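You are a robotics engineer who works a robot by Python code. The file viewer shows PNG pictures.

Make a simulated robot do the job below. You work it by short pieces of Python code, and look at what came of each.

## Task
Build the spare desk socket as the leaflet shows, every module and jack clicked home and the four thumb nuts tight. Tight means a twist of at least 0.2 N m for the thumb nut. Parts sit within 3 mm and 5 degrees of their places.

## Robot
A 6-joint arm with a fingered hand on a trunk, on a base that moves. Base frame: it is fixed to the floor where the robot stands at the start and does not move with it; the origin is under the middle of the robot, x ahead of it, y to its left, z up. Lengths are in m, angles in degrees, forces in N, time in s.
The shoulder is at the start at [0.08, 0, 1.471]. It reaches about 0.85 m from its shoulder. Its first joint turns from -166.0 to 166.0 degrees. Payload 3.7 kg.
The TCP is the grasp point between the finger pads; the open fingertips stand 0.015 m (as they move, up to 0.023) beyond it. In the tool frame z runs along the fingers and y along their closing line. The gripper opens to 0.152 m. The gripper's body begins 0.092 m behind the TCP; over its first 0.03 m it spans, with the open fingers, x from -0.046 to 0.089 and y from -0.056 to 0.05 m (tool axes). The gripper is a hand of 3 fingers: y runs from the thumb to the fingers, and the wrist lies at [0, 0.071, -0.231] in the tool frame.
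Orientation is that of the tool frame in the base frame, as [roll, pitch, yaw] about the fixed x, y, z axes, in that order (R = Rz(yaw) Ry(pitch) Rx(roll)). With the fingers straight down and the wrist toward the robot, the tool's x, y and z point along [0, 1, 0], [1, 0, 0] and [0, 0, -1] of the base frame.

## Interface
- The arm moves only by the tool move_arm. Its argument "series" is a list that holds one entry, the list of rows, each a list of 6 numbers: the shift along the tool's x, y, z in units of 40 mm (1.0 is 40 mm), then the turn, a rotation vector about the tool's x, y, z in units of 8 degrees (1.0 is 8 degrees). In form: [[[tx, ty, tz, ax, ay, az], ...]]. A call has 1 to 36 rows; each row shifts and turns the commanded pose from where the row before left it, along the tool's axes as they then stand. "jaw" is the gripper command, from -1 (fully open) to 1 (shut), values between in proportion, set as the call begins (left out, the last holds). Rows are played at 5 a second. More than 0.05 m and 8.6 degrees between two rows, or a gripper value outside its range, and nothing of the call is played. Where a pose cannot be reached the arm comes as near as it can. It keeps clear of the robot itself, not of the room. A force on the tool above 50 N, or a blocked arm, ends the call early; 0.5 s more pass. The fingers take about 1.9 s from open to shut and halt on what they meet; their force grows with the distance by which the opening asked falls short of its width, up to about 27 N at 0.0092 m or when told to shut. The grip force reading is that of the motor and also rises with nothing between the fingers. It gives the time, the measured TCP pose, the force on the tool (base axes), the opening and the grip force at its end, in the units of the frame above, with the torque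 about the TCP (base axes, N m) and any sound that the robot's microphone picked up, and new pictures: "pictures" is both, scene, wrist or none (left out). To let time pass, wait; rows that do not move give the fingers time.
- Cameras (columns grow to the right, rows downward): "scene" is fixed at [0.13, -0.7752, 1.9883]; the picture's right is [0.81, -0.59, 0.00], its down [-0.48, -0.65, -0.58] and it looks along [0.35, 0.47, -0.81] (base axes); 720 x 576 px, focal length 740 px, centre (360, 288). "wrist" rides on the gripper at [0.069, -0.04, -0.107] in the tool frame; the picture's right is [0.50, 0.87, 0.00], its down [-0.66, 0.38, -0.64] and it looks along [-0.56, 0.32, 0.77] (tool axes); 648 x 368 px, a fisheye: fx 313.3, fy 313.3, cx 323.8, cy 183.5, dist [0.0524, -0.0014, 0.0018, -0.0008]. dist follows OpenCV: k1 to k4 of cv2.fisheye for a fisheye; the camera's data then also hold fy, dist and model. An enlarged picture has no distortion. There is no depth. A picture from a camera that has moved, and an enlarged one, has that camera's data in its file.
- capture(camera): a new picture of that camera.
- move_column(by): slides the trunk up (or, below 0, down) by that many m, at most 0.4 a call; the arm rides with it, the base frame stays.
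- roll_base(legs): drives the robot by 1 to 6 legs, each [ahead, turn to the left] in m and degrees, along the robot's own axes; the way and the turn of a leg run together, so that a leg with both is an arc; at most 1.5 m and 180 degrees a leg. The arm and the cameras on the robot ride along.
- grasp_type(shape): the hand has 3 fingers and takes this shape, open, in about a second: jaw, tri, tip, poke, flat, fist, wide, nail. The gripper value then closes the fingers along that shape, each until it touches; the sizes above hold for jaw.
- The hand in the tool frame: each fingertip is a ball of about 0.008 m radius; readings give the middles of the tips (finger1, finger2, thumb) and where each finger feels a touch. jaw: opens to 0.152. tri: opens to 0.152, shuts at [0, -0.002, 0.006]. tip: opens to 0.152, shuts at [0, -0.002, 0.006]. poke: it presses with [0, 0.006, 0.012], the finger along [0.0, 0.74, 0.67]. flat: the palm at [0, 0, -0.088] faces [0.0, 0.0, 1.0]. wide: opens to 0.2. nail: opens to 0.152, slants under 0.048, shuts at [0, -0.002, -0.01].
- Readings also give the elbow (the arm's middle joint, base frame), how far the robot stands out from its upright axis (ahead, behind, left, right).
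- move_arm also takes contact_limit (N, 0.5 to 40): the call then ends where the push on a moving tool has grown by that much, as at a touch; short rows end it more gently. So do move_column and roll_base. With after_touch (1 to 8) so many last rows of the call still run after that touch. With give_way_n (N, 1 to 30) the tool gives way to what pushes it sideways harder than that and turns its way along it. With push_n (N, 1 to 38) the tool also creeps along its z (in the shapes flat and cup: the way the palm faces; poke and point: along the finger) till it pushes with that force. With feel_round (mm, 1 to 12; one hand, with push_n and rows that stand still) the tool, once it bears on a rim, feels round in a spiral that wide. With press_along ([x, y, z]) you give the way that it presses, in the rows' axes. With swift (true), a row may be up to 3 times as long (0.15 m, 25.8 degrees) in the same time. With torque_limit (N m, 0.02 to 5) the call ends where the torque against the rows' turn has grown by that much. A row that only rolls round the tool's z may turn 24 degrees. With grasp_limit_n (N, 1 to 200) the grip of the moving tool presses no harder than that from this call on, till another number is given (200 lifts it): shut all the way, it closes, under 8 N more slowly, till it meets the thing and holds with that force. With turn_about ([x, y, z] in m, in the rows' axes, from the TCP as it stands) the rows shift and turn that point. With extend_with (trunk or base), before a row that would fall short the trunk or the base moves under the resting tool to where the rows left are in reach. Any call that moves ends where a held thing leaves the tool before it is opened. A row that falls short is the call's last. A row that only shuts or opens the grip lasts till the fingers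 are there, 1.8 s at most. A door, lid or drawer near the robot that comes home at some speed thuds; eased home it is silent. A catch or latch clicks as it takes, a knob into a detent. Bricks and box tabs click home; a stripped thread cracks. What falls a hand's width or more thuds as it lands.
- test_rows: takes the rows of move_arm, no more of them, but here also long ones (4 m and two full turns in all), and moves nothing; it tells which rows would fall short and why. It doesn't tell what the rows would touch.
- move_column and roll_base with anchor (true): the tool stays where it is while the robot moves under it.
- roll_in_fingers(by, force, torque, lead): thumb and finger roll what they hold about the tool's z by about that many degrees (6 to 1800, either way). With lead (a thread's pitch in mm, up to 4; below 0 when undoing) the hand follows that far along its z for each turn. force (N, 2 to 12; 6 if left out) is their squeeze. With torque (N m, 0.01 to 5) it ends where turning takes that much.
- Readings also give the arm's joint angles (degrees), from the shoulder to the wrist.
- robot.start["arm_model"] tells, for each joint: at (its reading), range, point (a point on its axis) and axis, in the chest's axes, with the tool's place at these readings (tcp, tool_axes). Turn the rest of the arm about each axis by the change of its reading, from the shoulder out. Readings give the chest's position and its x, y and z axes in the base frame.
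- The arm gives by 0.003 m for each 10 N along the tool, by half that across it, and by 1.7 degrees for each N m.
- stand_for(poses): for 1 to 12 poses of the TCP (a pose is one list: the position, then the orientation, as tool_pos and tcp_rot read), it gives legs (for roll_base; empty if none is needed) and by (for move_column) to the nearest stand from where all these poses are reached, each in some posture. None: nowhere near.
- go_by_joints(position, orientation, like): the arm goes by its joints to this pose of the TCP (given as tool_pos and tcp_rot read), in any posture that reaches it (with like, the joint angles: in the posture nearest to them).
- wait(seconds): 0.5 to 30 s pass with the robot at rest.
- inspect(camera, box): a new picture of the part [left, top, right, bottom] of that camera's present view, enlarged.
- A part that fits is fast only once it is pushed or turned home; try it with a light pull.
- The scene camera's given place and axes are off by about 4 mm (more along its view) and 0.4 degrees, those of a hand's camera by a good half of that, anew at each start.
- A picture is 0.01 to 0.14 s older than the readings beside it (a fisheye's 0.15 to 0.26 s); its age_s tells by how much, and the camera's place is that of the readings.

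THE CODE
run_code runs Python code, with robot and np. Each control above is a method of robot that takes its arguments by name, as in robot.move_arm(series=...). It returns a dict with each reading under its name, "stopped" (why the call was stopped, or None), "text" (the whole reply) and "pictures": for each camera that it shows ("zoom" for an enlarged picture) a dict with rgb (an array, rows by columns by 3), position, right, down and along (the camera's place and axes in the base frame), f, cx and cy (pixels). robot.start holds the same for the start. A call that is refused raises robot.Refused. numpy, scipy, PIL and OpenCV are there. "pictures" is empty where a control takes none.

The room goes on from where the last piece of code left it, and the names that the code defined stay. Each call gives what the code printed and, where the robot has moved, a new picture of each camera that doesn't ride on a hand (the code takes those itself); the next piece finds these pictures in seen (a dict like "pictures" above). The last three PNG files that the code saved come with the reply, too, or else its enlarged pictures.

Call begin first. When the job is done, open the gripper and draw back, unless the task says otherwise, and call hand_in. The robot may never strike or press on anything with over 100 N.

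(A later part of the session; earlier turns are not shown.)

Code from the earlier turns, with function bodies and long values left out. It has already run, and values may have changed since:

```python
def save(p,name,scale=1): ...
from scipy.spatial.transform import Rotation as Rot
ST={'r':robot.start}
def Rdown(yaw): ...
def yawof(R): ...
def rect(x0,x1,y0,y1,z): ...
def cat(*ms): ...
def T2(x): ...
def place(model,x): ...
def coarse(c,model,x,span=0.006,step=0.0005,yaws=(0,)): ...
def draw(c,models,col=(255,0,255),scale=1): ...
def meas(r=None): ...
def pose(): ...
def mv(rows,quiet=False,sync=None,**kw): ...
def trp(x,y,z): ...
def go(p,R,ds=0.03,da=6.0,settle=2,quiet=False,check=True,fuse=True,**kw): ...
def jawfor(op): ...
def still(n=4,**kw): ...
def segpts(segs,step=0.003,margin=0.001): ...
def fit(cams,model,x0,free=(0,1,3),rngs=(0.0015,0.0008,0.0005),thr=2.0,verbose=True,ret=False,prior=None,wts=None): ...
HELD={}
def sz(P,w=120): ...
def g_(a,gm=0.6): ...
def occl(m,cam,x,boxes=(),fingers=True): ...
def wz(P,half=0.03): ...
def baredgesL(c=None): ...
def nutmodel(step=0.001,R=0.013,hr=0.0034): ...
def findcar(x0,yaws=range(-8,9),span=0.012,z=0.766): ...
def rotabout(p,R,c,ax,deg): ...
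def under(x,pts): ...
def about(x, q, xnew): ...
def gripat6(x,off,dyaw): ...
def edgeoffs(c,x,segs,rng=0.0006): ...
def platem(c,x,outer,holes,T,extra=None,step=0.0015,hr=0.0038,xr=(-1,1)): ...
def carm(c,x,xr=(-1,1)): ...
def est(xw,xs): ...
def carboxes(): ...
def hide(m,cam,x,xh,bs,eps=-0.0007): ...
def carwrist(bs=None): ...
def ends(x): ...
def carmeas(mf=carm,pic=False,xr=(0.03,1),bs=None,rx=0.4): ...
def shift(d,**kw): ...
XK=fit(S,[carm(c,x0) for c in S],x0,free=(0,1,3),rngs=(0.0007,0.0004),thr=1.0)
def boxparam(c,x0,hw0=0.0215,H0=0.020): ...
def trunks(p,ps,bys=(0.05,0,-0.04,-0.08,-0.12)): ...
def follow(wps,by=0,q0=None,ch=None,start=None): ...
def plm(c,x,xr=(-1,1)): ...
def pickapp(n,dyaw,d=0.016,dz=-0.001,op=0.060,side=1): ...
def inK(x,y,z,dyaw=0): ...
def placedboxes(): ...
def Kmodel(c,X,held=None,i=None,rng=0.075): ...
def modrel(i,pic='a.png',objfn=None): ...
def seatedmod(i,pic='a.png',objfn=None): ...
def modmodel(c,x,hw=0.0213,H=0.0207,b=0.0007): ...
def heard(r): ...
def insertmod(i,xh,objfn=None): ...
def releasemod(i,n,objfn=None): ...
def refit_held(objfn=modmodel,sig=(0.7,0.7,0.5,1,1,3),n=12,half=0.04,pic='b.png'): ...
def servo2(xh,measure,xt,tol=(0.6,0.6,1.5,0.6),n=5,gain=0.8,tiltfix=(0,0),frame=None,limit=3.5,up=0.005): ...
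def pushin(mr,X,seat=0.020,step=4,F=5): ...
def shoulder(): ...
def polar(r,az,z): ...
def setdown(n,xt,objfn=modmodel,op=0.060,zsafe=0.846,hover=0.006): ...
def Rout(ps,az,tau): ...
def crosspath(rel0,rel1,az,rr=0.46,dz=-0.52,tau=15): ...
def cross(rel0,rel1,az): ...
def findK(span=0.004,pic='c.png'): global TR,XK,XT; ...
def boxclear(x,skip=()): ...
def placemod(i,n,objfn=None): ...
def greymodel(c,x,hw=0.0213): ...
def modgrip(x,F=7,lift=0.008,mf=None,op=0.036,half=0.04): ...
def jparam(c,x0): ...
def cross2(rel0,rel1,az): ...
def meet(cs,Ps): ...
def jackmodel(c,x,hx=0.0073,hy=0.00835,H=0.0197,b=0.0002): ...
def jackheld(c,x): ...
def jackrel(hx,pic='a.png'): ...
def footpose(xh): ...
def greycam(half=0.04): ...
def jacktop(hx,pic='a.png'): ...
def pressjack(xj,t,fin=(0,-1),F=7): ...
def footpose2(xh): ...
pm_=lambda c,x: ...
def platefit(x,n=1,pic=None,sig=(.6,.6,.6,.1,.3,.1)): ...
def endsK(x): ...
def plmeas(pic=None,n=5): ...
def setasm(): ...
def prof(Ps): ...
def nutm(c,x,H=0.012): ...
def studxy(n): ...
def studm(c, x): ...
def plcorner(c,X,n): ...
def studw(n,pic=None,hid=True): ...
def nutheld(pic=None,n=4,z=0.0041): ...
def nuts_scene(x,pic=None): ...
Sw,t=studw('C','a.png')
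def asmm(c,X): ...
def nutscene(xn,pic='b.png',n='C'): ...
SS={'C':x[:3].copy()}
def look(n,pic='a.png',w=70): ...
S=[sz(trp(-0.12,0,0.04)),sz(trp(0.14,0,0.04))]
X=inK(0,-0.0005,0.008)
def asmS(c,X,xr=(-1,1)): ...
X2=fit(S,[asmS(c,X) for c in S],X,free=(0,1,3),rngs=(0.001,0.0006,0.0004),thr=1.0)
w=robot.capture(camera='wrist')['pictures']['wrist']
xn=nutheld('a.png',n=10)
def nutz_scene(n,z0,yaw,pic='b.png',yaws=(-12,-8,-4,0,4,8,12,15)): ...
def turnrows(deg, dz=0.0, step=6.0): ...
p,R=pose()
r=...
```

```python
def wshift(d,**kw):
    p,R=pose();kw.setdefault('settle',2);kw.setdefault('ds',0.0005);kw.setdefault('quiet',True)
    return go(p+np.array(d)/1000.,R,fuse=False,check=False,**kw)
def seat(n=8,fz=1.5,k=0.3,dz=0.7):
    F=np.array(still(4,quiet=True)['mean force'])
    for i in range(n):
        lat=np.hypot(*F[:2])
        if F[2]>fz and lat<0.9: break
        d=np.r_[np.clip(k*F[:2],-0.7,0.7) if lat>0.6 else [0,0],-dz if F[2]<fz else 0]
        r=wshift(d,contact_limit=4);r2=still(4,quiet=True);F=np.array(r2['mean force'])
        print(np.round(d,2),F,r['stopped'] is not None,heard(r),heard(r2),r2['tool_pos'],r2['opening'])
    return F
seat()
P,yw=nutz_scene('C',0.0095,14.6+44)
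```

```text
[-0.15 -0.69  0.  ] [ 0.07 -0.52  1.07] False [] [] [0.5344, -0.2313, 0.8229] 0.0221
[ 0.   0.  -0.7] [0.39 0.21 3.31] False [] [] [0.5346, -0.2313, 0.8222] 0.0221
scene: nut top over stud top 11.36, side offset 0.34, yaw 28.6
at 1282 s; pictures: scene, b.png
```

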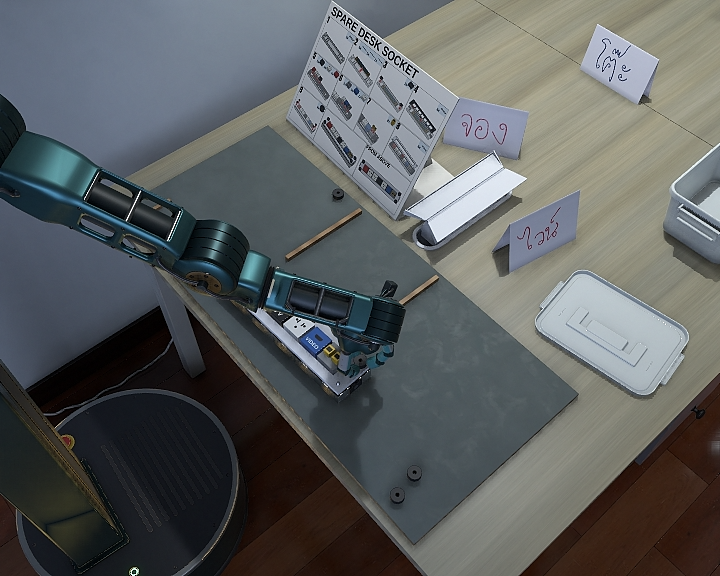

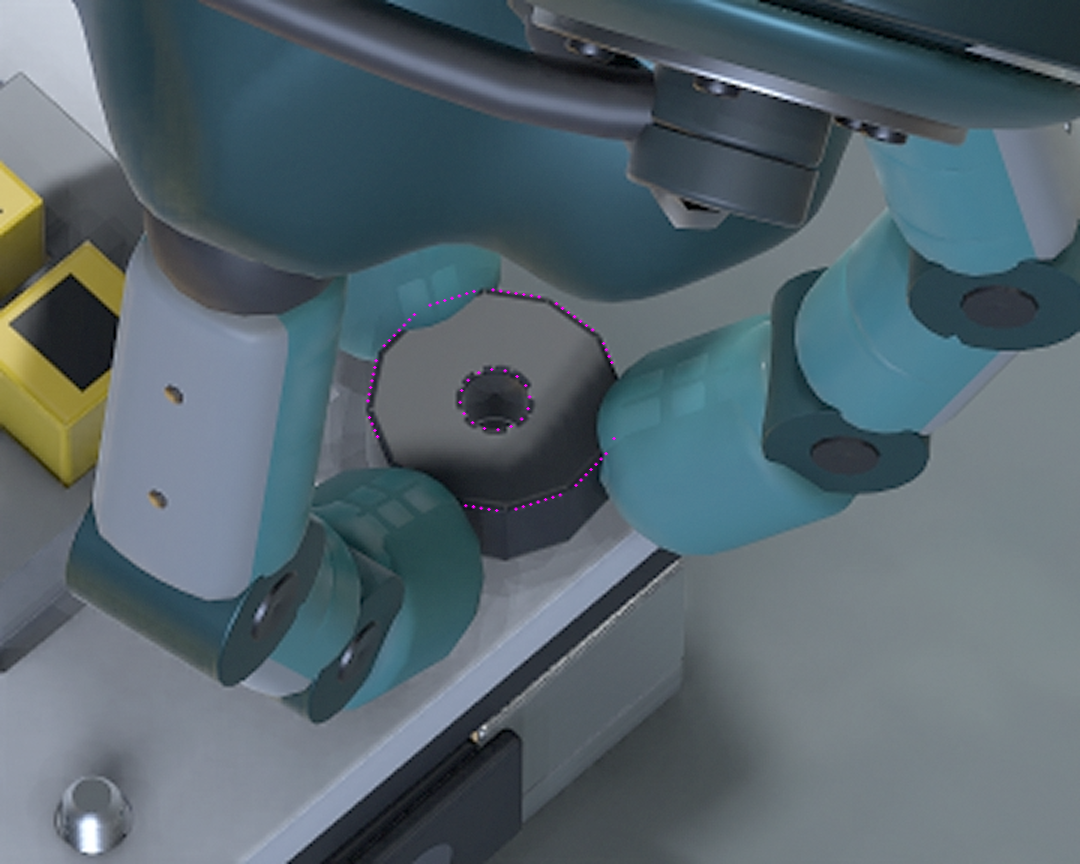

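```python
for i in range(3):
    r=mv(turnrows(12,0.05,4)+[[0]*6]*3,torque_limit=0.12);print(heard(r))
P,yw=nutz_scene('C',0.0105,28.6-36)
```

```text
t=1284.0 p=[ 0.5335 -0.2312  0.8226] yaw=-113.00 tilt=[0.16 0.37] F=[-0.2  0.5  2.5] T=[0.03 0.04 0.03] op=0.0216 gf=6.1  mean force: [-0.34, -0.02, 2.53] | touch: [[0.0125, 0.0047, 0.0062], [-0.0111, 0.0039, 0.0061], [-0.0004, -0.0129, 0.0057]]
   dp [ 0.5 -0.5 -0.2] dr [ 0.37 -0.16  0.  ]
[]
t=1285.7 p=[ 0.5344 -0.2312  0.8233] yaw=-125.10 tilt=[0.25 0.19] F=[-0.8 -0.3  3.1] T=[-0.01 -0.02  0.  ] op=0.0216 gf=5.5  mean force: [-0.3, 0.16, 2.9] | touch: [[0.013, 0.0048, 0.0064], [-0.0094, 0.0047, 0.0059], [-0.0005, -0.0127, 0.0062]]
   dp [ 1.4 -0.5  0.5] dr [ 0.19 -0.25 -0.1 ]
[]
t=1287.4 p=[ 0.5346 -0.2311  0.8232] yaw=-137.00 tilt=[0.29 0.27] F=[-1.7  2.   2.5] T=[0.02 0.02 0.06] op=0.0220 gf=6.1  mean force: [-1.26, 0.69, 2.23] | touch: [[0.0111, 0.0058, 0.006], [-0.011, 0.0038, 0.0054], [0.0001, -0.0131, 0.0062]]
   dp [ 1.6 -0.4  0.5] dr [ 0.27 -0.29  0.  ]
[]
scene: nut top over stud top 10.61, side offset 0.03, yaw 24.0
at 1287 s; pictures: scene, b.png
```

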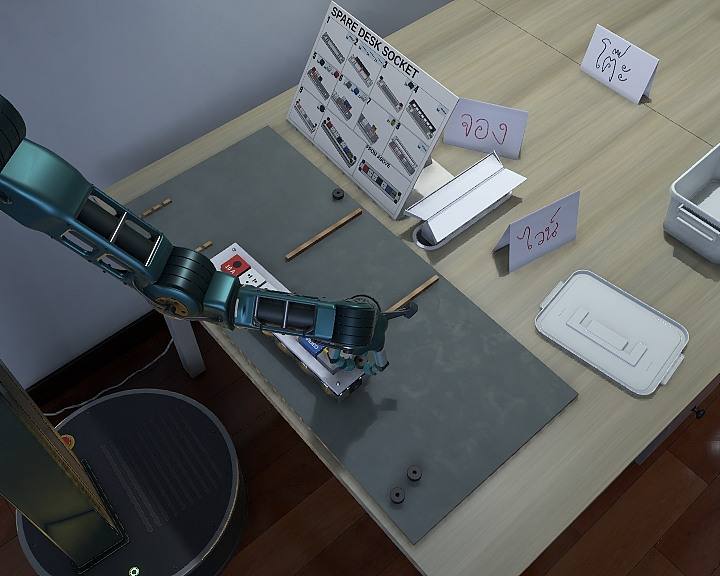

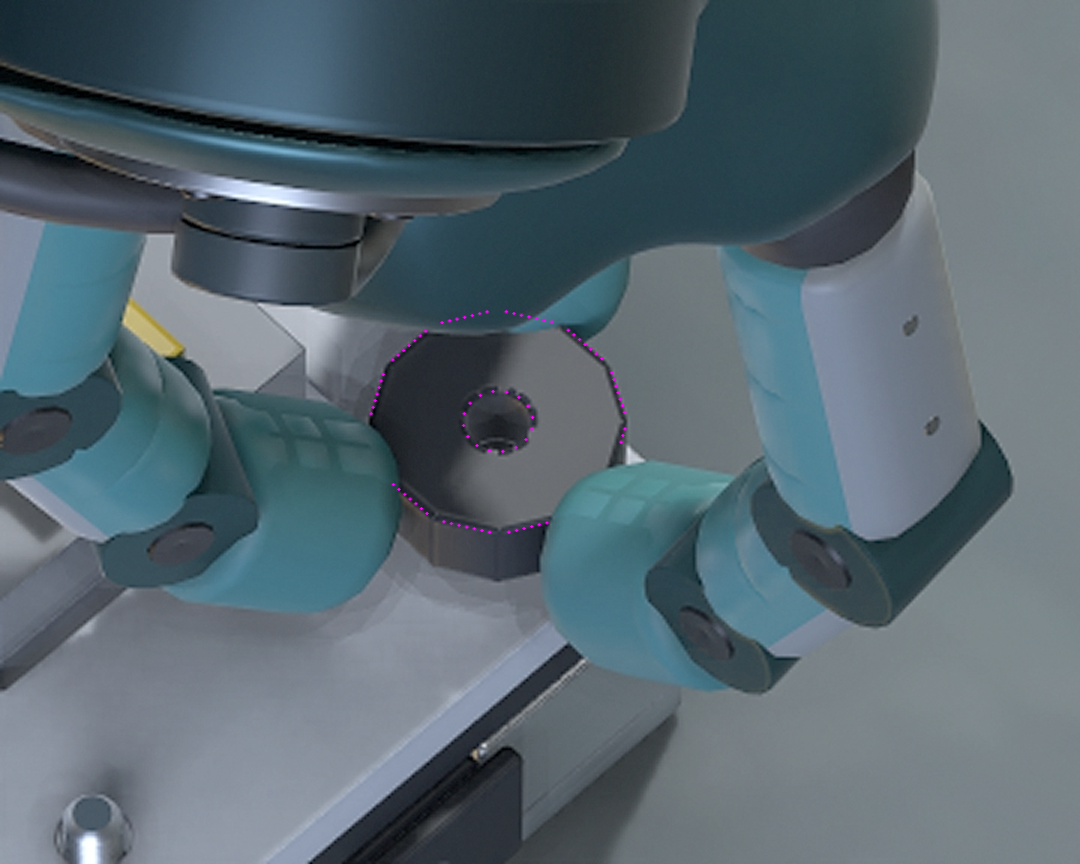

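```python
def nutintool(pic=None,yaws=(-12,-8,-4,0,4,8,12,15)):
    p,R=meas();c=wz(p+R@[0,0,0.009],0.025);p,R=c['tool']
    x=np.r_[p+R@[0.0005,-0.001,0.0041],yawof(R)+165,0,0]
    m=occl(nutmodel(0.0007,0.0129,0.0034),c,x);m=(m[0]-[0,0,0.0003],m[1])
    x=coarse(c,m,x,0.003,0.0002,yaws=yaws);x=fit([c],m,x,free=(0,1,3),rngs=(0.0006,0.0004),thr=0.7,verbose=False)
    q=R.T@(x[:3]-p)*1000;e=q[:2]-[0.2,-0.9];u=np.array([0.866,-0.5])
    print('nut in tool',np.round(q,2),'deeper by %.2f, side %.2f, yaw %.1f (to flats %.1f)'%(e@u/0.72,e@[0.5,0.866],x[3]%30,(x[3]-yawof(R)-165+15)%30-15))
    if pic: save(draw(dict(c,rgb=g_(c['rgb'],0.6)),place(m,x)),pic)
    return x,e@u/0.72
nutintool()
r=wshift([-0.3,0.2,0.6])
r=still(3,jaw=jawfor(0.029));print(ST['r']['fingertips'])
r=mv(turnrows(-36)+[[0]*6]*2);print(heard(r))
P,yw=nutz_scene('C',0.0105,24);nutintool('a.png')
```

```text
nut in tool [-0.26 -1.47  4.1 ] deeper by -0.15, side -0.72, yaw 23.6 (to flats -4.4)
t=1290.1 p=[ 0.5345 -0.2311  0.8234] yaw=-137.10 tilt=[0.22 0.2 ] F=[-0.6  0.3 -1.5] T=[ 0.01 -0.02  0.  ] op=0.0285 gf=0.1  mean force: [0.05, 0.07, 0.41]
   dp [ 1.8 -0.6  0.1] dr [ 0.2  -0.22 -0.1 ]
[[0.0194, 0.0114, 0.0061], [-0.0188, 0.0106, 0.0058], [0.0, -0.0227, 0.0064]]
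t=1291.8 p=[ 0.534  -0.2313  0.8229] yaw=-101.00 tilt=[0.14 0.18] F=[ 0.4 -1.3 -0.9] T=[-0.02 -0.03  0.04] op=0.0287 gf=0.1  mean force: [-0.58, 0.1, -0.41]
   dp [ 1.3 -0.8 -0.4] dr [ 0.18 -0.14  0.  ]
[]
scene: nut top over stud top 10.74, side offset 0.10, yaw 23.6
nut in tool [ 0.94 -0.48  4.1 ] deeper by 0.59, side 0.73, yaw 24.4 (to flats -9.7)
at 1292 s; pictures: scene, b.png, a.png
```

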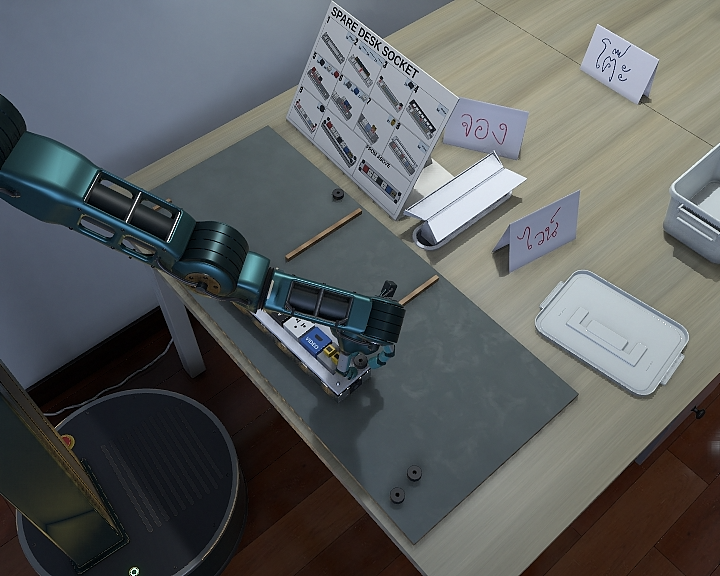

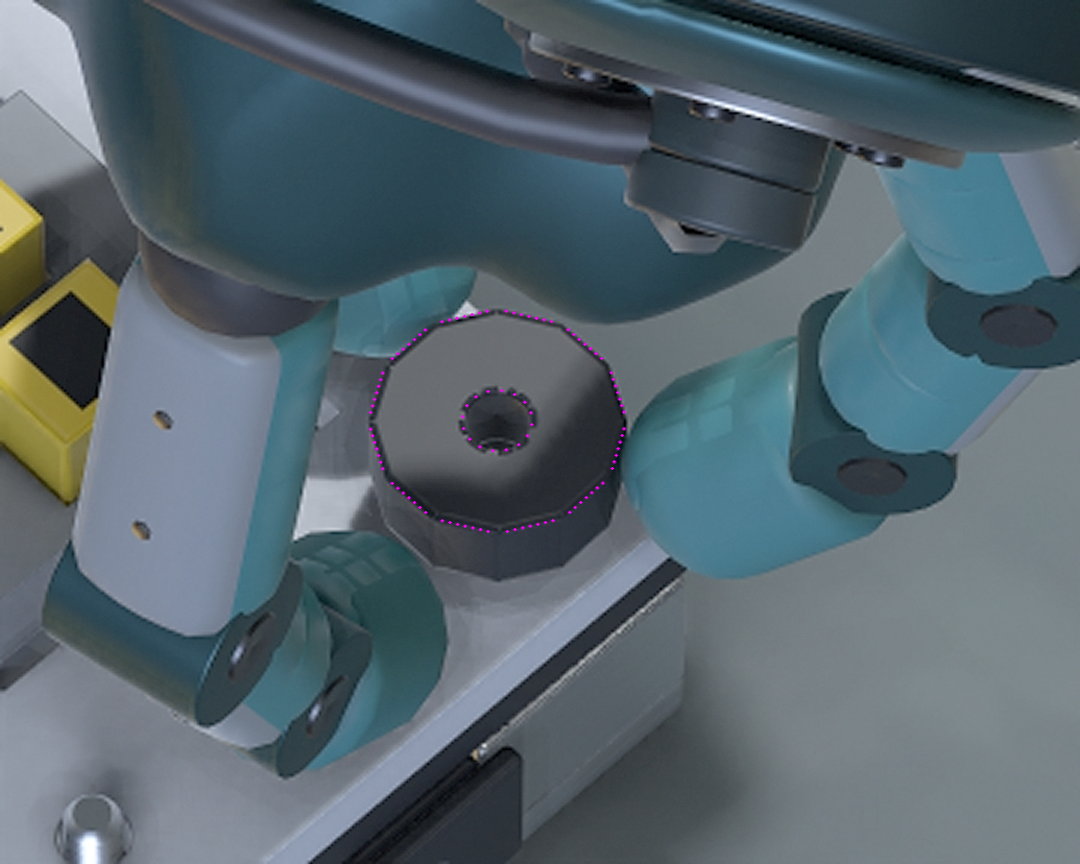

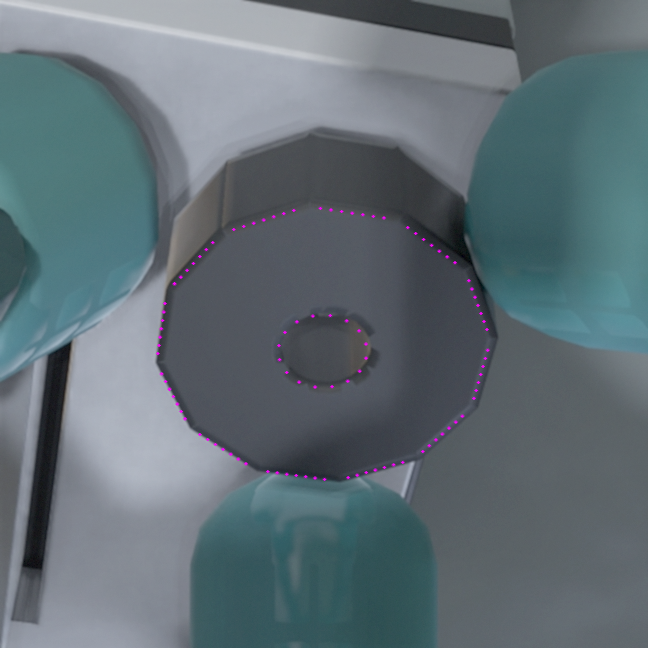

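```python
def stroke(deg=36,gl=7,tl=0.10,push=0.5,op=0.028,back=True,pitch=1.0,verbose=True):
    r0=mv([[0]*6]*4,jaw=1.0,grasp_limit_n=gl,quiet=True)
    p0,R0=pose();y0=yawof(R0)
    rows=([[0,0,push/40,0,0,0]] if push else [])+turnrows(deg,deg/360*pitch,6)+[[0]*6]*3
    r=mv(rows,torque_limit=tl,quiet=True)
    done=(y0-yawof(pose()[1])+180)%360-180
    hs=heard(r0)+heard(r)
    if verbose: print('%.0f turned %.1f F0=%s F=%s Tz=%.2f op=%.4f gf=%.1f z=%.4f'%(r['clock'],done,r0.get('mean force'),r.get('mean force',r['ft_force']),r['ft_torque'][2],r['opening'],r['grip_force'],r['tool_pos'][2]),hs or '',r['stopped'] or '')
    if back and not r['stopped']:
        r1=mv([[0]*6]*2,jaw=jawfor(op),quiet=True)
        r2=go(p0-[0,0,done/360*pitch/1000],R0,da=7.5,settle=1,fuse=False,check=False,quiet=True)
        if heard(r1) or heard(r2) or r2['stopped']: print('back',heard(r1),heard(r2),r2['stopped'])
    return r,done
for i in range(3):
    r,d=stroke(back=i<2)
    if r['stopped']: break
P,yw=nutz_scene('C',0.0105,24)
r=wshift([0,0,1.6]);r=still(4)
P,yw=nutz_scene('C',0.0105,yw)
```

```text
1296 turned 36.0 F0=[0.05, 0.39, 0.28] F=[1.09, 1.36, 0.42] Tz=0.02 op=0.0200 gf=7.4 z=0.8215  
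1302 turned 36.0 F0=[0.32, -0.24, 0.06] F=[2.8, 0.72, -0.29] Tz=0.04 op=0.0215 gf=7.1 z=0.8223  
1308 turned 36.0 F0=[0.37, 0.04, 0.35] F=[0.27, 0.42, 0.04] Tz=0.01 op=0.0203 gf=5.1 z=0.8231  
scene: nut top over stud top 10.02, side offset 0.11, yaw 8.0
t=1310.9 p=[ 0.5338 -0.2309  0.8234] yaw=-136.70 tilt=[0.22 0.21] F=[ 1.6  1.9 -0.4] T=[ 0.   -0.06  0.  ] op=0.0200 gf=7.0  mean force: [1.41, 1.33, 0.02] | touch: [[0.0116, 0.006, 0.0072], [-0.0087, 0.0052, 0.0058], [-0.0014, -0.014, 0.0053]]
   dp [ 1.1 -0.4 -0.7] dr [ 0.21 -0.22  0.3 ]
scene: nut top over stud top 9.97, side offset 0.14, yaw 8.2
at 1311 s; pictures: scene, b.png
```

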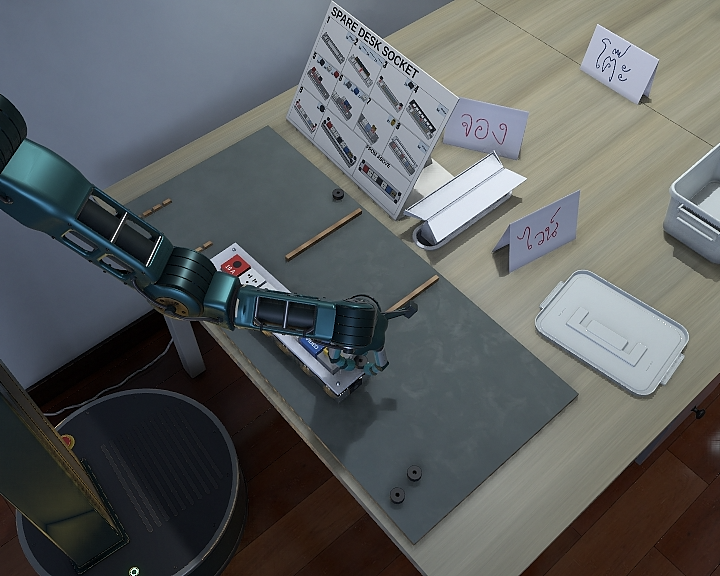

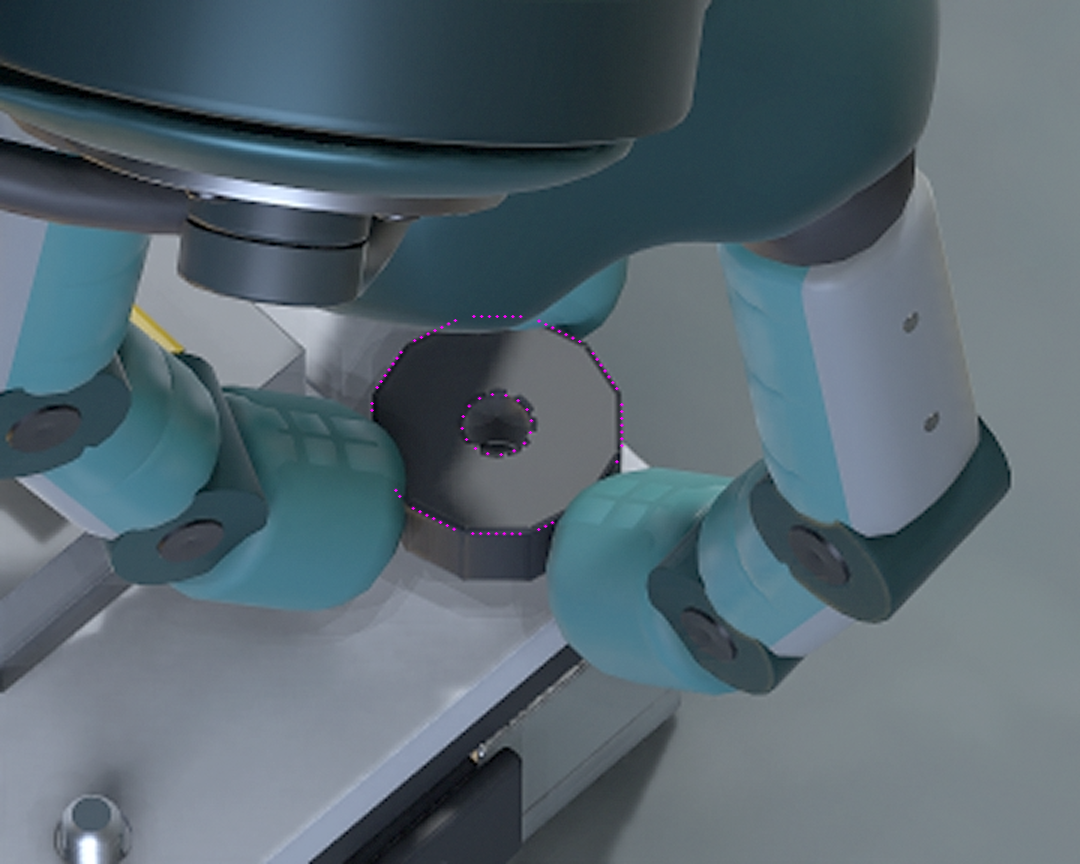

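```python
r=wshift([0.3,0.3,1.2]);r=still(4);print(heard(r))
P,yw=nutz_scene('C',0.0105,yw,pic=None)
r=wshift([0,0,-2.4]);r=still(4)
P,yw=nutz_scene('C',0.0105,yw,pic=None)
nutintool('a.png');print(pose()[0])
```

```text
t=1313.7 p=[ 0.5333 -0.2307  0.823 ] yaw=-136.70 tilt=[0.29 0.13] F=[ 1.4 -0.1 -0.7] T=[-0.05  0.03  0.01] op=0.0191 gf=4.6  mean force: [1.37, 0.14, -0.83] | touch: [[0.0121, 0.0069, 0.0073], [-0.009, 0.0052, 0.0059], [-0.0008, -0.0131, 0.0057]]
   dp [ 0.3 -0.5 -2.3] dr [ 0.13 -0.29  0.3 ]
[]
scene: nut top over stud top 9.92, side offset 0.16, yaw 8.2
t=1316.9 p=[ 0.5352 -0.2306  0.8231] yaw=-136.70 tilt=[0.22 0.21] F=[0.  1.7 0.5] T=[-0.02 -0.03  0.01] op=0.0193 gf=4.6  mean force: [0.44, 0.56, 0.64] | touch: [[0.0112, 0.0071, 0.0078], [-0.0101, 0.0054, 0.0062], [-0.0005, -0.0123, 0.0059]]
   dp [ 2.2 -0.4  0.2] dr [ 0.21 -0.22  0.3 ]
scene: nut top over stud top 9.92, side offset 0.17, yaw 7.9
nut in tool [ 0.19 -0.74  4.1 ] deeper by -0.12, side 0.13, yaw 10.0 (to flats 11.7)
[ 0.533  -0.2302  0.8229]
at 1317 s; pictures: scene, a.png
```

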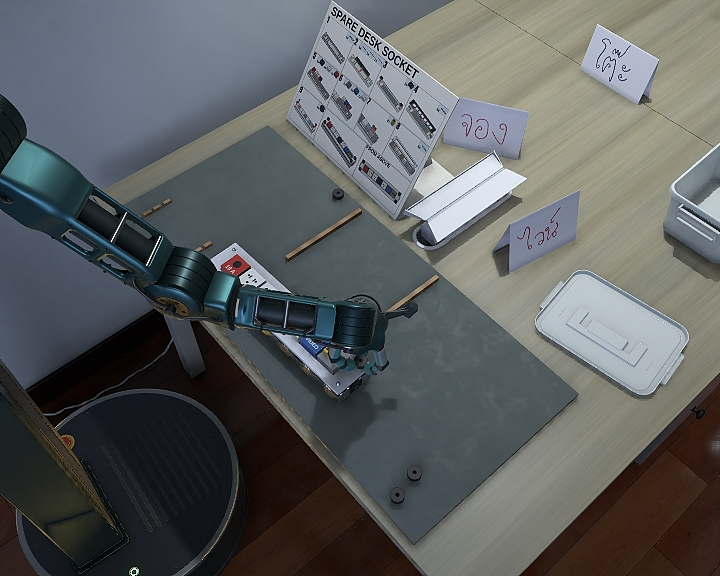

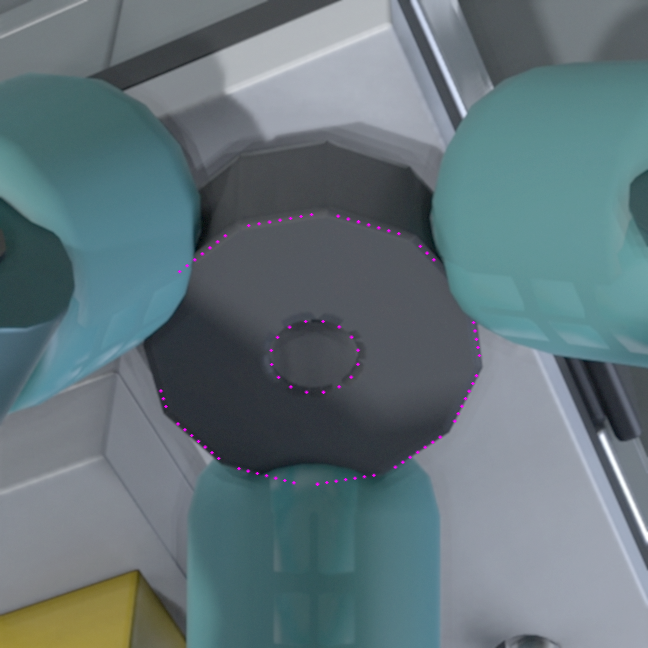

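```python
r=mv([[0]*6]*2,jaw=jawfor(0.028),quiet=True)
p,R=pose();r=go(p+[0.0002,0.0002,-0.0015],Rdown(-100.5),da=7.5,settle=2,fuse=False,check=False)
tot=0
for i in range(10):
    r,d=stroke(36,gl=8,push=0);tot+=d
    if r['stopped']: break
    if i%5==4: P,yw=nutz_scene('C',0.009,yw,pic='b.png');print(tot)
nutintool('a.png');r=still(4)
```

```text
t=1319.6 p=[ 0.5344 -0.2294  0.8197] yaw=-100.30 tilt=[-0.04  0.31] F=[ 0.4  0.4 -0.4] T=[-0.01  0.    0.01] op=0.0269 gf=0.1  mean force: [-0.3, -0.21, -1.37]
   dp [ 1.2  0.6 -1.7] dr [0.31 0.04 0.2 ]
1323 turned 36.0 F0=[0.48, -0.07, 0.1] F=[1.17, 1.54, 0.18] Tz=0.02 op=0.0190 gf=7.7 z=0.8202  
1329 turned 36.0 F0=[-0.11, 0.04, 0.27] F=[1.42, 0.06, 0.18] Tz=0.05 op=0.0215 gf=5.2 z=0.8201  
1335 turned 36.0 F0=[-0.19, 0.49, 0.27] F=[1.87, 2.31, -0.07] Tz=0.02 op=0.0199 gf=8.2 z=0.8208  
1342 turned 36.0 F0=[0.43, 0.48, 0.53] F=[3.29, 0.64, -0.22] Tz=0.03 op=0.0194 gf=7.8 z=0.8215  
1349 turned 36.0 F0=[0.33, -0.19, 0.08] F=[0.5, 0.18, 0.15] Tz=0.02 op=0.0214 gf=5.7 z=0.8204  
scene: nut top over stud top 9.40, side offset 0.26, yaw 15.1
180.00000000000017
1355 turned 36.0 F0=[-0.02, -0.3, 0.13] F=[0.31, 0.53, -0.08] Tz=0.05 op=0.0206 gf=7.7 z=0.8204  
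1361 turned 36.0 F0=[0.39, -0.21, 0.19] F=[3.36, 0.07, -0.19] Tz=0.03 op=0.0211 gf=8.4 z=0.8197  
1367 turned 36.0 F0=[-0.02, 0.39, 0.28] F=[1.98, 1.85, -0.02] Tz=0.05 op=0.0182 gf=7.6 z=0.8205  
1373 turned 36.0 F0=[0.61, -0.3, 0.04] F=[2.4, -1.15, 0.16] Tz=0.03 op=0.0203 gf=7.9 z=0.8203  
1380 turned 36.0 F0=[-0.04, -0.63, 0.25] F=[0.11, 0.63, 0.21] Tz=0.04 op=0.0205 gf=4.9 z=0.8205  
scene: nut top over stud top 8.71, side offset 0.36, yaw 20.8
360.0000000000004
nut in tool [0.28 0.48 4.09] deeper by -0.86, side 1.23, yaw 24.7 (to flats -9.7)
t=1383.7 p=[ 0.5335 -0.2292  0.8225] yaw=-101.00 tilt=[0.12 0.08] F=[ 0.9 -0.4 -0.1] T=[-0.03  0.   -0.01] op=0.0268 gf=0.0  mean force: [0.06, 0.26, -0.06]
   dp [0.3 0.8 2.1] dr [ 0.08 -0.12 -0.5 ]
at 1384 s; pictures: scene, b.png, a.png
```

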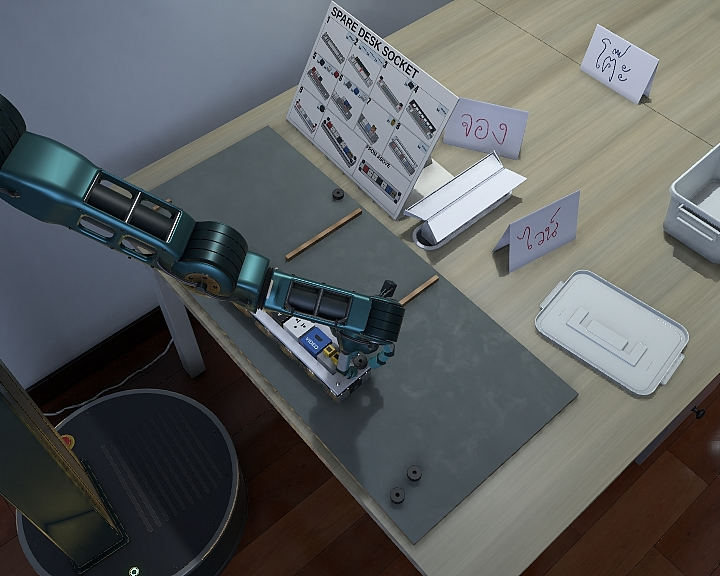

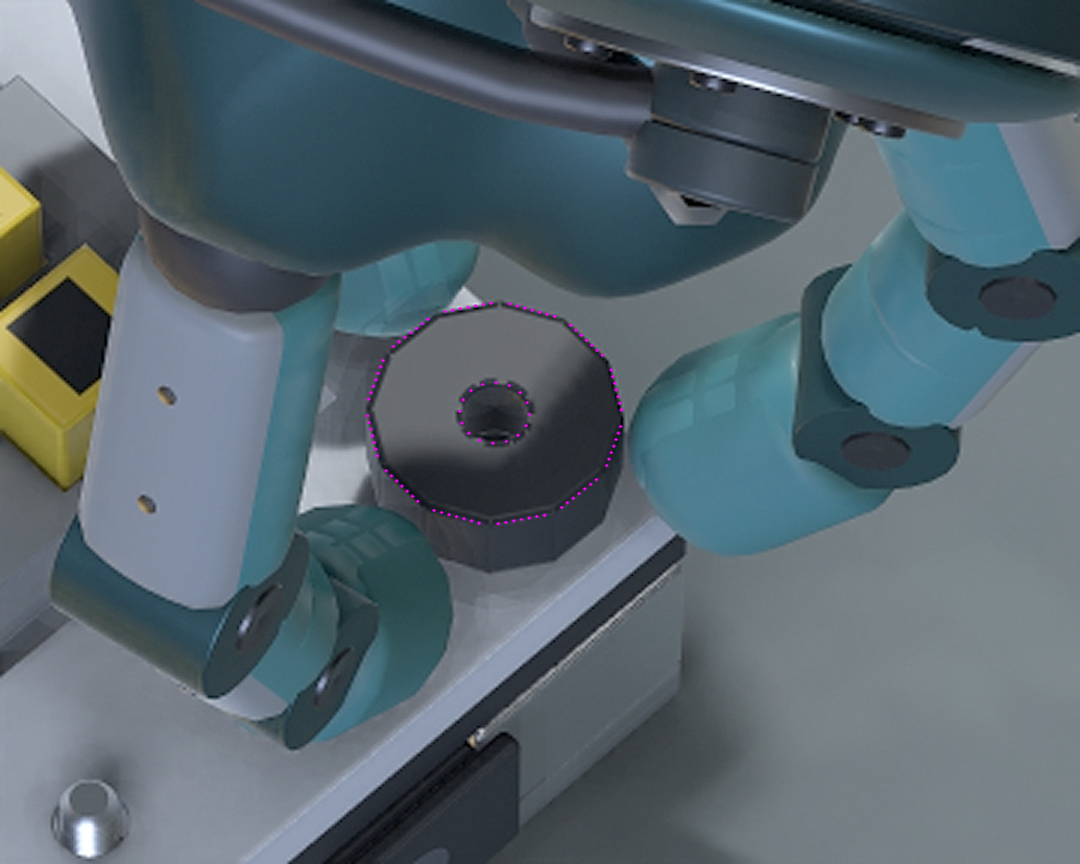

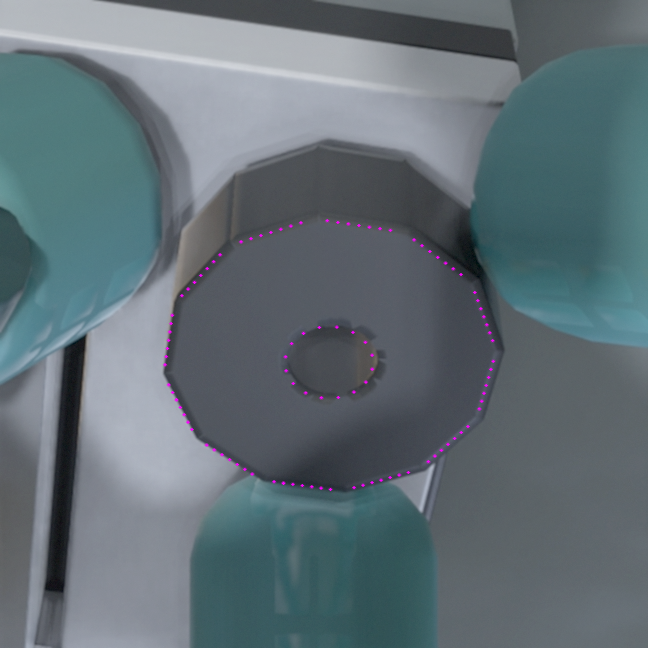

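```python
def screw(n,N,deg=36,zmin=0.8186,tl=0.10,gl=8,pic='b.png',every=10,scene=True):
    global tot,yw
    for i in range(N):
        r0=mv([[0]*6]*4,jaw=1.0,grasp_limit_n=gl,quiet=True)
        p0,R0=pose();y0=yawof(R0);dz=min(deg/360,max(0,(p0[2]-zmin)*1000))
        r=mv(turnrows(deg,dz,6)+[[0]*6]*3,torque_limit=tl,quiet=True)
        done=(y0-yawof(pose()[1])+180)%360-180;tot+=done
        F0=np.array(r0.get('mean force',r0['ft_force']));F=np.array(r.get('mean force',r['ft_force']))
        print('%.0f %4.0f F0=%s F=%s Tz=%.2f op=%.4f gf=%.1f z=%.4f'%(r['clock'],tot,np.round(F0,1),np.round(F,1),r['ft_torque'][2],r['opening'],r['grip_force'],p0[2]),heard(r0)+heard(r) or '',r['stopped'] or '')
        if r['stopped'] or heard(r) or heard(r0): return r,p0,R0
        th=np.radians(-deg);M=np.array([[np.cos(th)-1,-np.sin(th)],[np.sin(th),np.cos(th)-1]])
        e=np.linalg.solve(M,-(F-F0)[:2]/4.0);corr_=np.clip(0.25*e,-0.3,0.3)
        r1=mv([[0]*6]*2,jaw=jawfor(0.028),quiet=True)
        r2=go(p0+np.r_[corr_,-dz]/1000,R0,da=7.5,settle=2,fuse=False,check=False,quiet=True)
        F2=np.array(r2.get('mean force',r2['ft_force']))
        if heard(r1) or heard(r2) or r2['stopped'] or np.abs(F2).max()>2.0: print('back',F2,heard(r1),heard(r2),r2['stopped'])
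        if F2[2]>2.0: wshift([0,0,0.5]);zmin=pose()[0][2]
        if scene and i%every==every-1: P,yw=nutz_scene(n,0.008,yw,pic=pic)
    return None,pose()[0],pose()[1]
wshift([0.3,-0.8,0])
res=screw('C',20)
nutintool('a.png')
```

```text
1388  396 F0=[-0.2  0.2  0.2] F=[ 0.6  3.1 -0. ] Tz=0.03 op=0.0201 gf=8.0 z=0.8204  
1394  432 F0=[0.1 0.2 0.2] F=[-0.1  0.1  0.1] Tz=0.04 op=0.0206 gf=5.5 z=0.8203  
1401  468 F0=[0.4 0.6 0.3] F=[ 2.3  1.6 -0.2] Tz=0.02 op=0.0202 gf=7.8 z=0.8202  
1407  504 F0=[ 0.6 -1.   0.2] F=[ 0.5 -0.1 -0.1] Tz=0.03 op=0.0221 gf=5.5 z=0.8201  
1413  540 F0=[0.1 0.2 0.3] F=[0.  0.4 0.1] Tz=0.03 op=0.0227 gf=5.5 z=0.8200  
1420  576 F0=[-0.3  0.5 -0.1] F=[-0.3  0.4 -0. ] Tz=0.04 op=0.0220 gf=8.7 z=0.8199  
1427  612 F0=[ 0.6 -0.2  0.1] F=[-0.3  0.4 -0.4] Tz=0.03 op=0.0211 gf=5.5 z=0.8198  
1434  648 F0=[0.3 0.4 0.2] F=[ 2.2 -1.7 -0. ] Tz=-0.02 op=0.0208 gf=8.5 z=0.8197  
1440  684 F0=[0.2 0.6 0.3] F=[ 1.1 -2.6  0.1] Tz=-0.01 op=0.0191 gf=7.8 z=0.8196  
1446  720 F0=[-0.5  1.3  0. ] F=[-0.4  3.2  0.1] Tz=0.07 op=0.0197 gf=8.4 z=0.8195  
scene: nut top over stud top 7.49, side offset 0.35, yaw 5.5
1453  756 F0=[0.5 0.7 0.1] F=[ 0.4  1.7 -0. ] Tz=0.00 op=0.0201 gf=7.0 z=0.8194  
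1459  792 F0=[ 0.3 -0.1  0.2] F=[ 0.6  0.1 -0.3] Tz=0.03 op=0.0213 gf=5.3 z=0.8193  
1466  828 F0=[ 0.1 -0.   0. ] F=[-0.8  0.9  0. ] Tz=0.06 op=0.0206 gf=6.9 z=0.8192  
1473  864 F0=[0.  0.1 0.2] F=[-0.8  0.9  0.2] Tz=-0.01 op=0.0203 gf=5.8 z=0.8191  
1480  900 F0=[ 0.2  0.6 -0.1] F=[0.8 2.6 0.2] Tz=0.01 op=0.0208 gf=7.8 z=0.8190  
1487  936 F0=[0.2 0.5 0.6] F=[ 1.9 -0.7 -0.2] Tz=0.02 op=0.0212 gf=8.6 z=0.8189  
1493  972 F0=[0.5 0.4 0.3] F=[0.1 0.6 0. ] Tz=0.04 op=0.0180 gf=5.5 z=0.8188  
1499 1008 F0=[0.1 0.1 0.2] F=[-0.3  0.7 -0.1] Tz=0.03 op=0.0205 gf=5.7 z=0.8187  
1506 1044 F0=[-0.1  1.2  0.1] F=[ 1.3  2.3 -0.3] Tz=0.04 op=0.0180 gf=8.2 z=0.8186  
1512 1080 F0=[0.3 0.3 0.1] F=[ 0.1 -0.2 -0.2] Tz=0.01 op=0.0215 gf=5.6 z=0.8186  
scene: nut top over stud top 6.20, side offset 0.36, yaw 18.4
nut in tool [ 1.42 -1.74  4.1 ] deeper by 2.06, side -0.12, yaw 20.2 (to flats -14.5)
at 1515 s; pictures: scene, b.png, a.png
```

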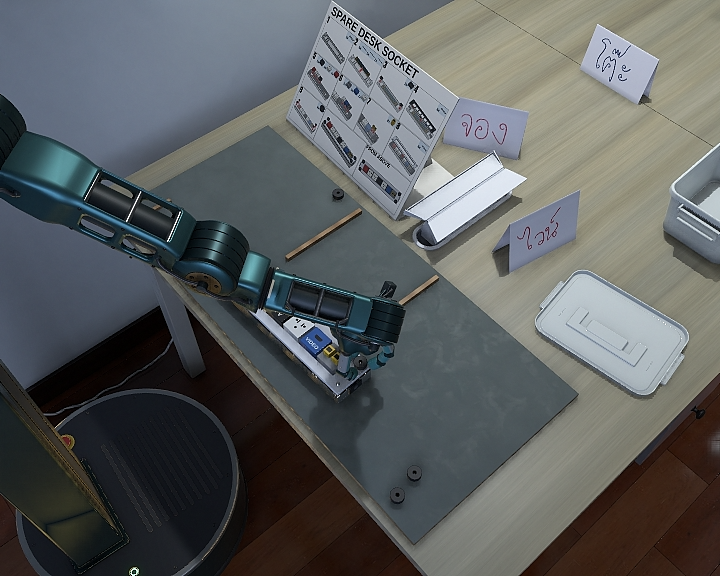

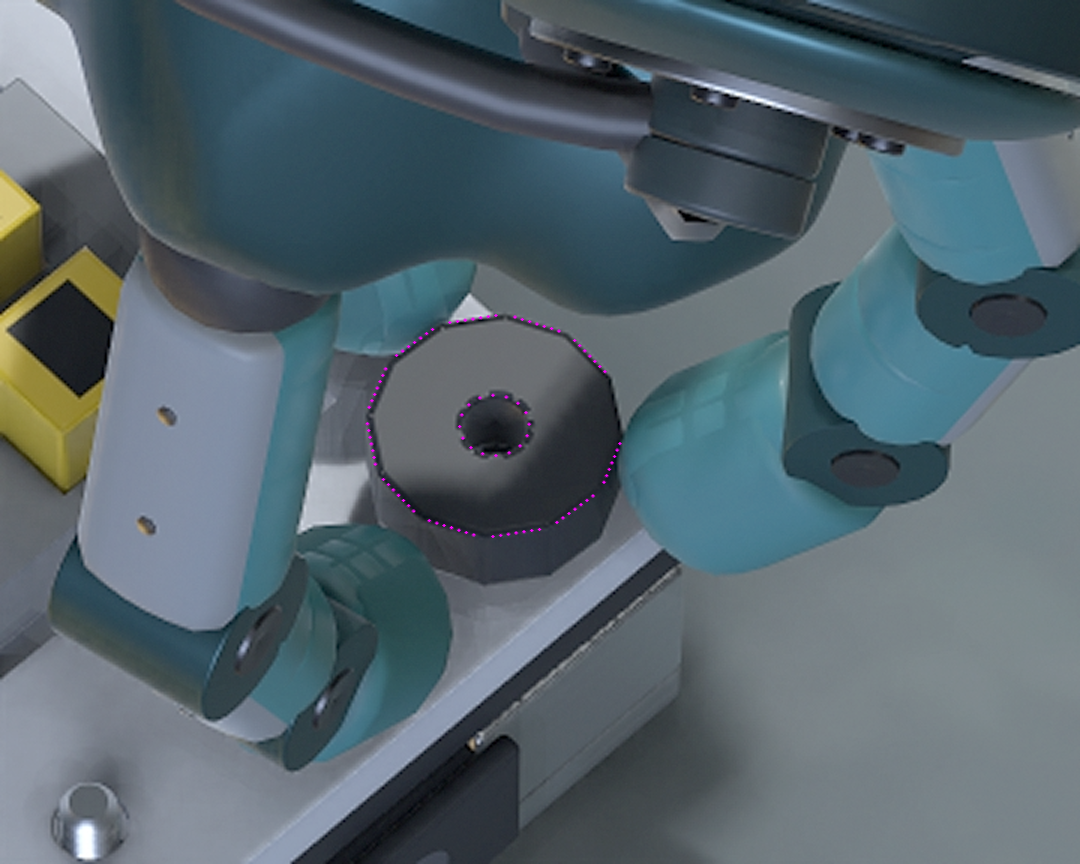

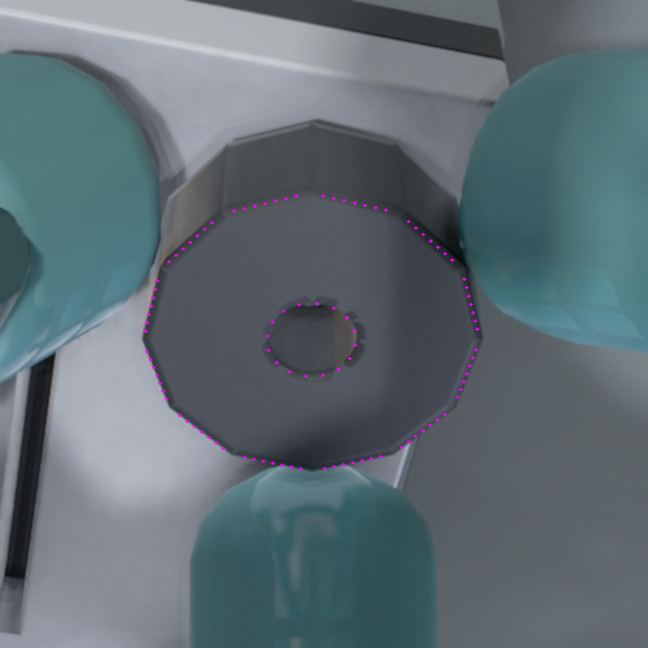

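```python
for i in range(6):
    r=wshift([0,0,-0.5],settle=5);print(pose()[0][2].round(4),r['tool_pos'],r['mean force'])
    if r['mean force'][2]>0.9: break
nutintool('a.png')
```

```text
0.8181 [0.534, -0.2312, 0.8225] [0.17, -0.19, -0.06]
0.8176 [0.5325, -0.2317, 0.8206] [-0.03, -0.07, 0.07]
0.8171 [0.5326, -0.232, 0.8204] [-0.09, -0.22, 0.18]
0.8166 [0.5348, -0.231, 0.8192] [-0.05, -0.14, 0.11]
0.8161 [0.5348, -0.2311, 0.8192] [0.02, 0.2, -0.28]
0.8156 [0.5346, -0.2316, 0.8172] [0.41, -0.11, -0.15]
nut in tool [-1.03 -0.95  4.1 ] deeper by -1.44, side -0.66, yaw 18.7 (to flats 14.2)
at 1523 s; pictures: scene, a.png
```

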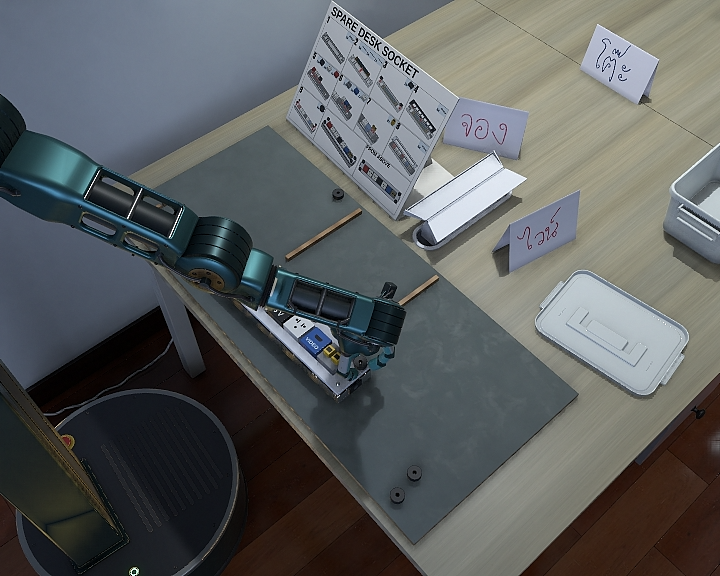

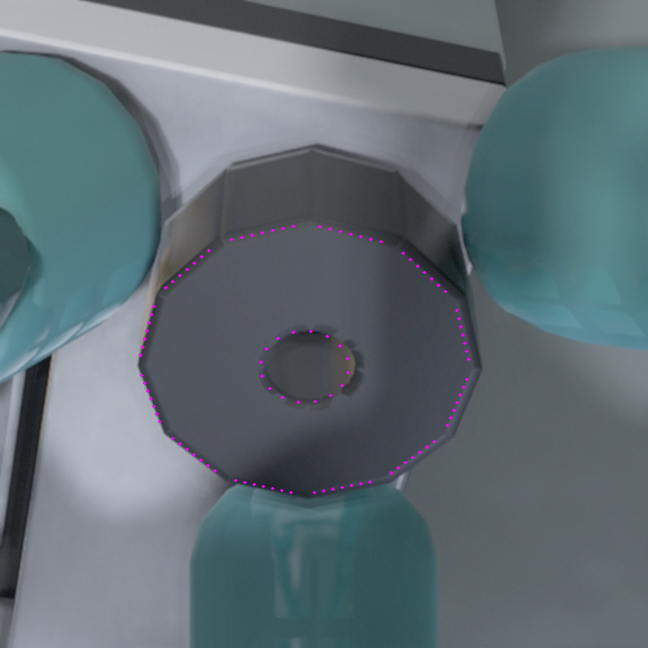

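```python
for i in range(5):
    r=wshift([0,0,-0.5],settle=5);print(pose()[0][2].round(4),r['tool_pos'],r['mean force'])
    if r['mean force'][2]>0.9: break
nutintool(None)
zc=pose()[0][2]
r=wshift([0,0.3,1.4],settle=4);print(pose()[0][2].round(4),r['tool_pos'],r['mean force']);nutintool(None)
res=screw('C',20,zmin=pose()[0][2])
```

```text
0.8151 [0.5345, -0.2316, 0.8172] [-0.2, 0.14, -0.05]
0.8146 [0.5334, -0.2308, 0.8175] [-0.49, 0.57, 1.99]
nut in tool [-1.12 -0.16  4.1 ] deeper by -2.10, side -0.02, yaw 18.8 (to flats 14.3)
0.816 [0.5348, -0.2295, 0.8179] [0.16, 0.09, 0.23]
nut in tool [-0.81  0.07  4.1 ] deeper by -1.89, side 0.34, yaw 18.9 (to flats 14.4)
1530 1116 F0=[ 1.  -0.5  0.3] F=[ 0.9 -0.6  0.2] Tz=0.01 op=0.0204 gf=5.8 z=0.8160  
1537 1152 F0=[0.5 0.3 0.3] F=[-0.2  0.2  0. ] Tz=0.00 op=0.0198 gf=8.5 z=0.8160  
1544 1188 F0=[-0.4  0.3  0.5] F=[ 0.4  0.6 -0.1] Tz=0.04 op=0.0207 gf=7.8 z=0.8160  
1551 1224 F0=[0.4 1.  0.1] F=[2.  2.  0.3] Tz=0.01 op=0.0195 gf=7.8 z=0.8160  
1557 1260 F0=[0.7 0.  0.3] F=[ 0.3 -0.6  0.3] Tz=0.02 op=0.0201 gf=5.5 z=0.8160  
1563 1296 F0=[-0.2  0.5  0.2] F=[-0.8  0.9  0.5] Tz=0.05 op=0.0187 gf=6.2 z=0.8160  
1569 1332 F0=[ 0.4 -0.4  0.2] F=[0.2 0.7 0.2] Tz=0.02 op=0.0210 gf=6.1 z=0.8160  
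1575 1368 F0=[0.5 0.3 0.4] F=[ 2.   1.8 -0.2] Tz=0.05 op=0.0199 gf=8.0 z=0.8160  
1582 1404 F0=[ 0.4 -0.1  0.2] F=[0.1 0.  0.5] Tz=0.02 op=0.0220 gf=8.2 z=0.8160  
1589 1436 F0=[0.2 0.1 0.2] F=[-1.   1.1  0.6] Tz=0.05 op=0.0187 gf=7.6 z=0.8160  stopped in row 6: the torque grew by the amount asked; the commanded pose is now the measured one
at 1589 s; pictures: scene, 1719_zoom.png, 1721_zoom.png
```

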